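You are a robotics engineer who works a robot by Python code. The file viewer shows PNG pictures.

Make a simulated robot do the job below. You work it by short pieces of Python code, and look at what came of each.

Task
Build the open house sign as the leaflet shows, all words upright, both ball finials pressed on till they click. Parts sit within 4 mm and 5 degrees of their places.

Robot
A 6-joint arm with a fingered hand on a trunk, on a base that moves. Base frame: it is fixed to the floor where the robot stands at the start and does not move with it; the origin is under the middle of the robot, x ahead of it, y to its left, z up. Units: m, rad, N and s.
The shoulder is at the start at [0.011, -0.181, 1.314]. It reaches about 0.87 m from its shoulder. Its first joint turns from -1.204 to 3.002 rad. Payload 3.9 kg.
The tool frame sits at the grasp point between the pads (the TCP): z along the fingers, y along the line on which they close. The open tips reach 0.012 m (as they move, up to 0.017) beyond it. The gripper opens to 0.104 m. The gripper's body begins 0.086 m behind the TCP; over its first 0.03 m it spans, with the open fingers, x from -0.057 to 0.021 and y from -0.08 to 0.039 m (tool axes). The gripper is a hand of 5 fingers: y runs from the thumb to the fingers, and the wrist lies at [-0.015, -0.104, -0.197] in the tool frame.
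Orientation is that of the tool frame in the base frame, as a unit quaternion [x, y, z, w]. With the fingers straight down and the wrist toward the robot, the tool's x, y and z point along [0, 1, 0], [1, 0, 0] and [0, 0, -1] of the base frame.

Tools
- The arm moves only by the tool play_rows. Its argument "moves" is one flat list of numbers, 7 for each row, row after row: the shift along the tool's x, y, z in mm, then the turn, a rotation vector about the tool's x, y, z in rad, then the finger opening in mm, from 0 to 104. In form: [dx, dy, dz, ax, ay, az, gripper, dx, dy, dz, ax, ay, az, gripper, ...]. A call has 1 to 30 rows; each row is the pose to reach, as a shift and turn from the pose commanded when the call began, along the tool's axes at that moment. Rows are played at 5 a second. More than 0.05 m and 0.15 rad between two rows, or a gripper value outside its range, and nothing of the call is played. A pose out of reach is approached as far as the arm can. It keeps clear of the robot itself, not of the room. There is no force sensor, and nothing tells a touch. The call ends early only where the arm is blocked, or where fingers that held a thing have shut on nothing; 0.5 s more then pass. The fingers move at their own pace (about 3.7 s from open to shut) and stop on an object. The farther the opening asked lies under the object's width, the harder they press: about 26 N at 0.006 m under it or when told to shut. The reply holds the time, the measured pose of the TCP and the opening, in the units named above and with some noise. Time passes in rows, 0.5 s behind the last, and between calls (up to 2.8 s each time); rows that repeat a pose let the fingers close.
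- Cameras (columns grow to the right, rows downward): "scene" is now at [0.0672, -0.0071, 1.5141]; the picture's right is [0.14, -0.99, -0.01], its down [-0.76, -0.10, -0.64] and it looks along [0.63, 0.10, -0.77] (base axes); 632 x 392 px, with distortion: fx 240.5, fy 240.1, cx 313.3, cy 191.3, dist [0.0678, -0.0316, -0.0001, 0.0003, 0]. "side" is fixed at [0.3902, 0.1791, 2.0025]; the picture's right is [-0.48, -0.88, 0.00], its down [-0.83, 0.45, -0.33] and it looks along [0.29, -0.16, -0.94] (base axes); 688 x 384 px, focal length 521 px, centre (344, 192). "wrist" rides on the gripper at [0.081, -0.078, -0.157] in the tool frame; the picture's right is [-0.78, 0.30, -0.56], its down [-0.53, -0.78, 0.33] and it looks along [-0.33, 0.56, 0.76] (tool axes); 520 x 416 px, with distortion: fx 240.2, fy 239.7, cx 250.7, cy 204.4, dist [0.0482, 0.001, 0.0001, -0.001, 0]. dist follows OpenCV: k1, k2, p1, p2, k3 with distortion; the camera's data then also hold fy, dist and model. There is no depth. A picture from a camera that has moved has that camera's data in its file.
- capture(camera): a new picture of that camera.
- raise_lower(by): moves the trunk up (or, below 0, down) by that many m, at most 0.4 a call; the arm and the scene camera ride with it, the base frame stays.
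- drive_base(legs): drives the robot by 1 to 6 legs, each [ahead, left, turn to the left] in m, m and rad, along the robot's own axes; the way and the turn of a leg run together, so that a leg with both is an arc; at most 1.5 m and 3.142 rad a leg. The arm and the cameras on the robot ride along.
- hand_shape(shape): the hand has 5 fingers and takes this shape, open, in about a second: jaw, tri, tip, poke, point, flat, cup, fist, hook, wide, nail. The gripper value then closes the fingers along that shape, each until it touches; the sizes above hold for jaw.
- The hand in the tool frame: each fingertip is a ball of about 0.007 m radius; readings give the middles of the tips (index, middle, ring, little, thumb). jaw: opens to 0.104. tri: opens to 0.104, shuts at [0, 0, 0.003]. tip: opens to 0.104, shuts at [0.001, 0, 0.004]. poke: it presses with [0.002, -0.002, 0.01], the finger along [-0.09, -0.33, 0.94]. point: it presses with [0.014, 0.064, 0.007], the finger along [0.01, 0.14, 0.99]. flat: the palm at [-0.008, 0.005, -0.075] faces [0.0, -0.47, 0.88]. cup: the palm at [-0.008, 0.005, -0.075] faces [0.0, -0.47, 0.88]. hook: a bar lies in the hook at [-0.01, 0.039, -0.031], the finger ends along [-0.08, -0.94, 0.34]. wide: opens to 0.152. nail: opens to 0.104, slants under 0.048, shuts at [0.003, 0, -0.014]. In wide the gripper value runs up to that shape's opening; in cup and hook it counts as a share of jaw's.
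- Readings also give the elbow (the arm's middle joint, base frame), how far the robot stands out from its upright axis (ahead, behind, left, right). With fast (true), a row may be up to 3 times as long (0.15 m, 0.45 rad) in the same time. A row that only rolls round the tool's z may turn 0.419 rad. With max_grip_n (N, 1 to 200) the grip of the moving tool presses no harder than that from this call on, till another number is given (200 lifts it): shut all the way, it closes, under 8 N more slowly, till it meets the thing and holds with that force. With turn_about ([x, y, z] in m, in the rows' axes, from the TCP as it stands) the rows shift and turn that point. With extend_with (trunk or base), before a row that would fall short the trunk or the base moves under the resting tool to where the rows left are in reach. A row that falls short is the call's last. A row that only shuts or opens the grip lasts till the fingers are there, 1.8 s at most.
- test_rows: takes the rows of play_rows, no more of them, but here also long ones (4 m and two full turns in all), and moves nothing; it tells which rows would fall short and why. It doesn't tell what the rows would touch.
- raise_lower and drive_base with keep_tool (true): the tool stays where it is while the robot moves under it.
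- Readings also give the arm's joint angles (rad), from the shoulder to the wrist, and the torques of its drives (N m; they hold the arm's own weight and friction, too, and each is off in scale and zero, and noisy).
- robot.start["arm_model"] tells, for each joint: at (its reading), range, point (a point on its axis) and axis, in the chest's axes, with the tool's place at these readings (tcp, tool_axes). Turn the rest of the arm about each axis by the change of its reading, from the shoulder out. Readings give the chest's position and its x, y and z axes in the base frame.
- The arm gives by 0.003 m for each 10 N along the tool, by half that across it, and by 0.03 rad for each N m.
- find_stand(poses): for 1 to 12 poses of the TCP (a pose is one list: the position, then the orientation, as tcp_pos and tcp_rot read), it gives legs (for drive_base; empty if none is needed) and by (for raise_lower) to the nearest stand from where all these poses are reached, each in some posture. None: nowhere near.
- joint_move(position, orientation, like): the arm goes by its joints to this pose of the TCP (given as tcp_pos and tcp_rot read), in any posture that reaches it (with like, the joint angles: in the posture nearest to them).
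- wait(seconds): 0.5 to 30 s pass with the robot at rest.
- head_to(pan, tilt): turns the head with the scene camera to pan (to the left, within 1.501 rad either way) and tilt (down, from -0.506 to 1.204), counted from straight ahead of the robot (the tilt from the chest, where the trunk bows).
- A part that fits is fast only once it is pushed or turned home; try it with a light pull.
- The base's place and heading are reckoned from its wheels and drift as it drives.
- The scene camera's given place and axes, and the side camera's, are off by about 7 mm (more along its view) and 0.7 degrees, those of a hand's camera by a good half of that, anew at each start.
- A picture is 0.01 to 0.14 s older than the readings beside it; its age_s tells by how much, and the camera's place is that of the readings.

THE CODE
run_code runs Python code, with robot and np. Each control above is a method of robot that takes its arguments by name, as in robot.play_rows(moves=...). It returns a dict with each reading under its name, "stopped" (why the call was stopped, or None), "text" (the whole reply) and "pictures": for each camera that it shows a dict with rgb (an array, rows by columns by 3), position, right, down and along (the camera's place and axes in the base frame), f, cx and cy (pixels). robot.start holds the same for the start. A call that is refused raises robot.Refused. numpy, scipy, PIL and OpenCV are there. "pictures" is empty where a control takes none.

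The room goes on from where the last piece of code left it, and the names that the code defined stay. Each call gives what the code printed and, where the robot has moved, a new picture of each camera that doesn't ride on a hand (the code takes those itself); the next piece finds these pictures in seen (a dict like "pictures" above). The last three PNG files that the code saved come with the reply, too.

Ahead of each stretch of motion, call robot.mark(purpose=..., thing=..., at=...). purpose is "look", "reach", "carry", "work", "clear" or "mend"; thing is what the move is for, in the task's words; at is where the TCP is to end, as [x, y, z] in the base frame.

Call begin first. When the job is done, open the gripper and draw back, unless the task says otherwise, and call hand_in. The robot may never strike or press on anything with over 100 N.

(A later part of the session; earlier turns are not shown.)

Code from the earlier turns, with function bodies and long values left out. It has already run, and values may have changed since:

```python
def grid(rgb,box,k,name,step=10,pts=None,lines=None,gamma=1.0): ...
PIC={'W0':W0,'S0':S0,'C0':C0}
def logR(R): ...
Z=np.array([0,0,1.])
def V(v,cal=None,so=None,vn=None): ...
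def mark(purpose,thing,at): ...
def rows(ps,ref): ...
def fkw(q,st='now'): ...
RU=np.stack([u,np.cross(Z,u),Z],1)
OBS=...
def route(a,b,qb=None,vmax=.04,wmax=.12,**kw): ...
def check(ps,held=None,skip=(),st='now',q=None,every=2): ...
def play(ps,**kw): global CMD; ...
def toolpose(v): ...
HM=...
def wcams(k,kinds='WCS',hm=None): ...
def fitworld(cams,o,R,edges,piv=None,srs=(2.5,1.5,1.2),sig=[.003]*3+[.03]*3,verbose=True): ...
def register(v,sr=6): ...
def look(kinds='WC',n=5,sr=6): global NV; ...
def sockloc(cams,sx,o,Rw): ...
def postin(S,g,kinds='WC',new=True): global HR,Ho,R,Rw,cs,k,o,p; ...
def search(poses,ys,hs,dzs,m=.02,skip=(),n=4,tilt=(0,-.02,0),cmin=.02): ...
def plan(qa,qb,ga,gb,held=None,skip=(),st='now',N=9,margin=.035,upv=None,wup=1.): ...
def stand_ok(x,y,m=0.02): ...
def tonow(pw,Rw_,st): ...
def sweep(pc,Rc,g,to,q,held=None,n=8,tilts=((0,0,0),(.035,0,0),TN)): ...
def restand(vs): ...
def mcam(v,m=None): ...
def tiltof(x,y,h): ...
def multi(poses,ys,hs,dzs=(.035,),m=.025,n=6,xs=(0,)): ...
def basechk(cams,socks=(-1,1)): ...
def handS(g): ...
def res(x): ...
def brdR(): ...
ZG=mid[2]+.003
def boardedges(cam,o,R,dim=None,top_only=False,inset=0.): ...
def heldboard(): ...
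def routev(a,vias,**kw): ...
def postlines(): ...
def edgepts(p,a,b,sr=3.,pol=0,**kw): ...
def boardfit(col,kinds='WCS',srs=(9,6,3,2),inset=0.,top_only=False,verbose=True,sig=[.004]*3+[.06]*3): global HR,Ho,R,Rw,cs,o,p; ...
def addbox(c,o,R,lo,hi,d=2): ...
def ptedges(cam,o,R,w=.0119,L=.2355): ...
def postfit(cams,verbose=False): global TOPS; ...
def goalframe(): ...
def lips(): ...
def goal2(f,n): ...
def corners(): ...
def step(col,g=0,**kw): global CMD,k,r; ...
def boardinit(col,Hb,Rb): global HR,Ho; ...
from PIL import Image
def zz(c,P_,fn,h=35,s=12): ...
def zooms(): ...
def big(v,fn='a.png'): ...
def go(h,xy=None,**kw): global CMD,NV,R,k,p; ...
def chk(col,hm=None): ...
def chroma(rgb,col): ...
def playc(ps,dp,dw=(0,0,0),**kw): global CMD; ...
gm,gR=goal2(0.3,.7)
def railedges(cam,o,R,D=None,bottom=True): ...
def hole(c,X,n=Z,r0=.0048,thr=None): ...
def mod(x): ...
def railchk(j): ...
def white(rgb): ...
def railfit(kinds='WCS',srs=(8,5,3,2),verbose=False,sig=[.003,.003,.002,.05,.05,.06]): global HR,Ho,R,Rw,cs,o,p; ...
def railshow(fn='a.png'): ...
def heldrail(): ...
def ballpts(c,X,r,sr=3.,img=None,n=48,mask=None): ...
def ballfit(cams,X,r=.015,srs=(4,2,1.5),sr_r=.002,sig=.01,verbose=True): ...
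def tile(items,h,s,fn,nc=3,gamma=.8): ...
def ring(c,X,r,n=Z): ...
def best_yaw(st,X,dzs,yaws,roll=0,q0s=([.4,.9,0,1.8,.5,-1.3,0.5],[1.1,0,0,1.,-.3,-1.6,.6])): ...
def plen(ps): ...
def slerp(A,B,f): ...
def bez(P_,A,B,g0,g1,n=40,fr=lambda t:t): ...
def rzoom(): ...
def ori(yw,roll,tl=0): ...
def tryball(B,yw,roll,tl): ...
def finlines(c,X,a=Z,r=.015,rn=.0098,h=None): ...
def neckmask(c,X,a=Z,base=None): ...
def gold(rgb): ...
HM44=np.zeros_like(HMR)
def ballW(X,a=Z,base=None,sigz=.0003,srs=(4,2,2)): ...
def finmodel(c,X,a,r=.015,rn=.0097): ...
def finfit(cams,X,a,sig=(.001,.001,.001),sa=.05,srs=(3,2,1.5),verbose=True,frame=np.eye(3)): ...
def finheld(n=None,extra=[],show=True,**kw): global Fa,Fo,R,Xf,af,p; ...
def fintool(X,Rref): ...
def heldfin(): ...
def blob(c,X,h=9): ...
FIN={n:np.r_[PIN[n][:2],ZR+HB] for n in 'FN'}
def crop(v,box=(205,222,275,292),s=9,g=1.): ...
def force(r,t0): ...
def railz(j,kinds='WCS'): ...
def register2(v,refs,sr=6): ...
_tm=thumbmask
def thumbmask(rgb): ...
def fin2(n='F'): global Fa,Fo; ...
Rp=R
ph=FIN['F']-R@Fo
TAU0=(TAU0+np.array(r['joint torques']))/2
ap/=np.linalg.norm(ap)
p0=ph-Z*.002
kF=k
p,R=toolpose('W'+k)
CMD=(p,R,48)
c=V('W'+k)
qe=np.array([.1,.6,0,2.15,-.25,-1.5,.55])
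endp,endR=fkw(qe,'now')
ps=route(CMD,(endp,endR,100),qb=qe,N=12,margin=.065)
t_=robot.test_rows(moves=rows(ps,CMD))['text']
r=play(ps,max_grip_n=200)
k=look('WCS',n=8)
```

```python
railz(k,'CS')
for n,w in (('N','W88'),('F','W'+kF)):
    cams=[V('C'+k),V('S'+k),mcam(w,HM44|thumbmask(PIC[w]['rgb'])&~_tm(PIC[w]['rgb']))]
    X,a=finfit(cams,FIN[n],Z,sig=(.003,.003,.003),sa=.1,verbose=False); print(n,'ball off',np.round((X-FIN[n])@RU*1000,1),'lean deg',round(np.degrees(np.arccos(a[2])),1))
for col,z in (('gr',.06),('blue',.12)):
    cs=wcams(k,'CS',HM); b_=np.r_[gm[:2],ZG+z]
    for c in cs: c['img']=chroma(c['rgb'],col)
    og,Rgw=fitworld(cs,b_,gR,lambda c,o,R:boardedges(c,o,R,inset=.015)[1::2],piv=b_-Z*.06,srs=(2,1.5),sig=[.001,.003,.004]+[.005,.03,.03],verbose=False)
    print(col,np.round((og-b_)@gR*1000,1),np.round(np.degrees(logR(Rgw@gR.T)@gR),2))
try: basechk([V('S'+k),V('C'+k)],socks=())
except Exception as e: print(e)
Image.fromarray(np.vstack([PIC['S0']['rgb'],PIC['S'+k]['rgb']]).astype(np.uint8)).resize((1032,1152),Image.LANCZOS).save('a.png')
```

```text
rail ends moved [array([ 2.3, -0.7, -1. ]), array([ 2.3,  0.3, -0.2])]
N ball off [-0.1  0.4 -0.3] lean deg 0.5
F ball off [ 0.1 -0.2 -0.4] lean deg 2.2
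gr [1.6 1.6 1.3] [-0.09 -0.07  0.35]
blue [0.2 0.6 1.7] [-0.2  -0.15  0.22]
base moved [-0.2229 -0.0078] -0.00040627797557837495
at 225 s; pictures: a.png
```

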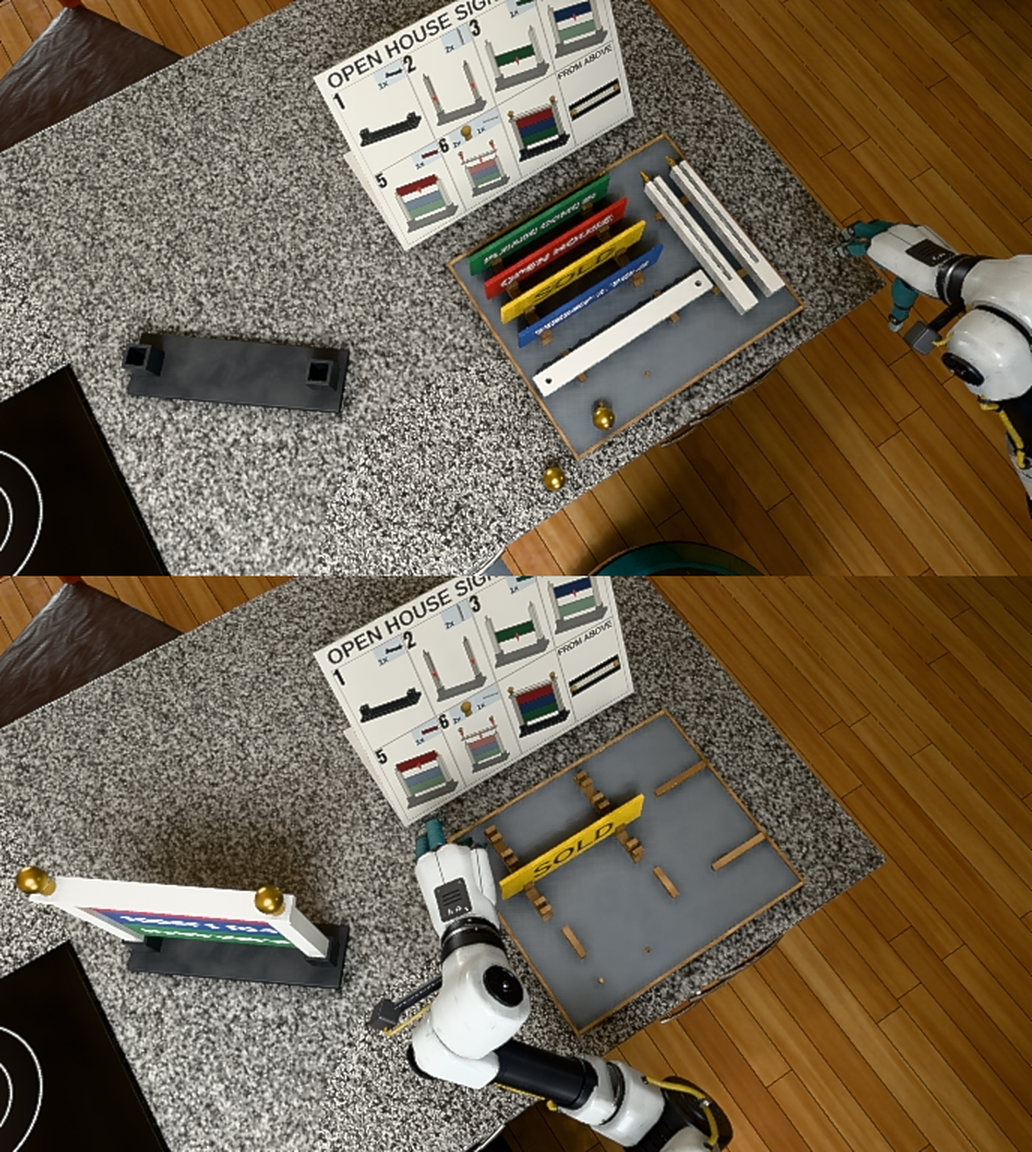

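Request:
hand_in()

```text
Handed in.
```

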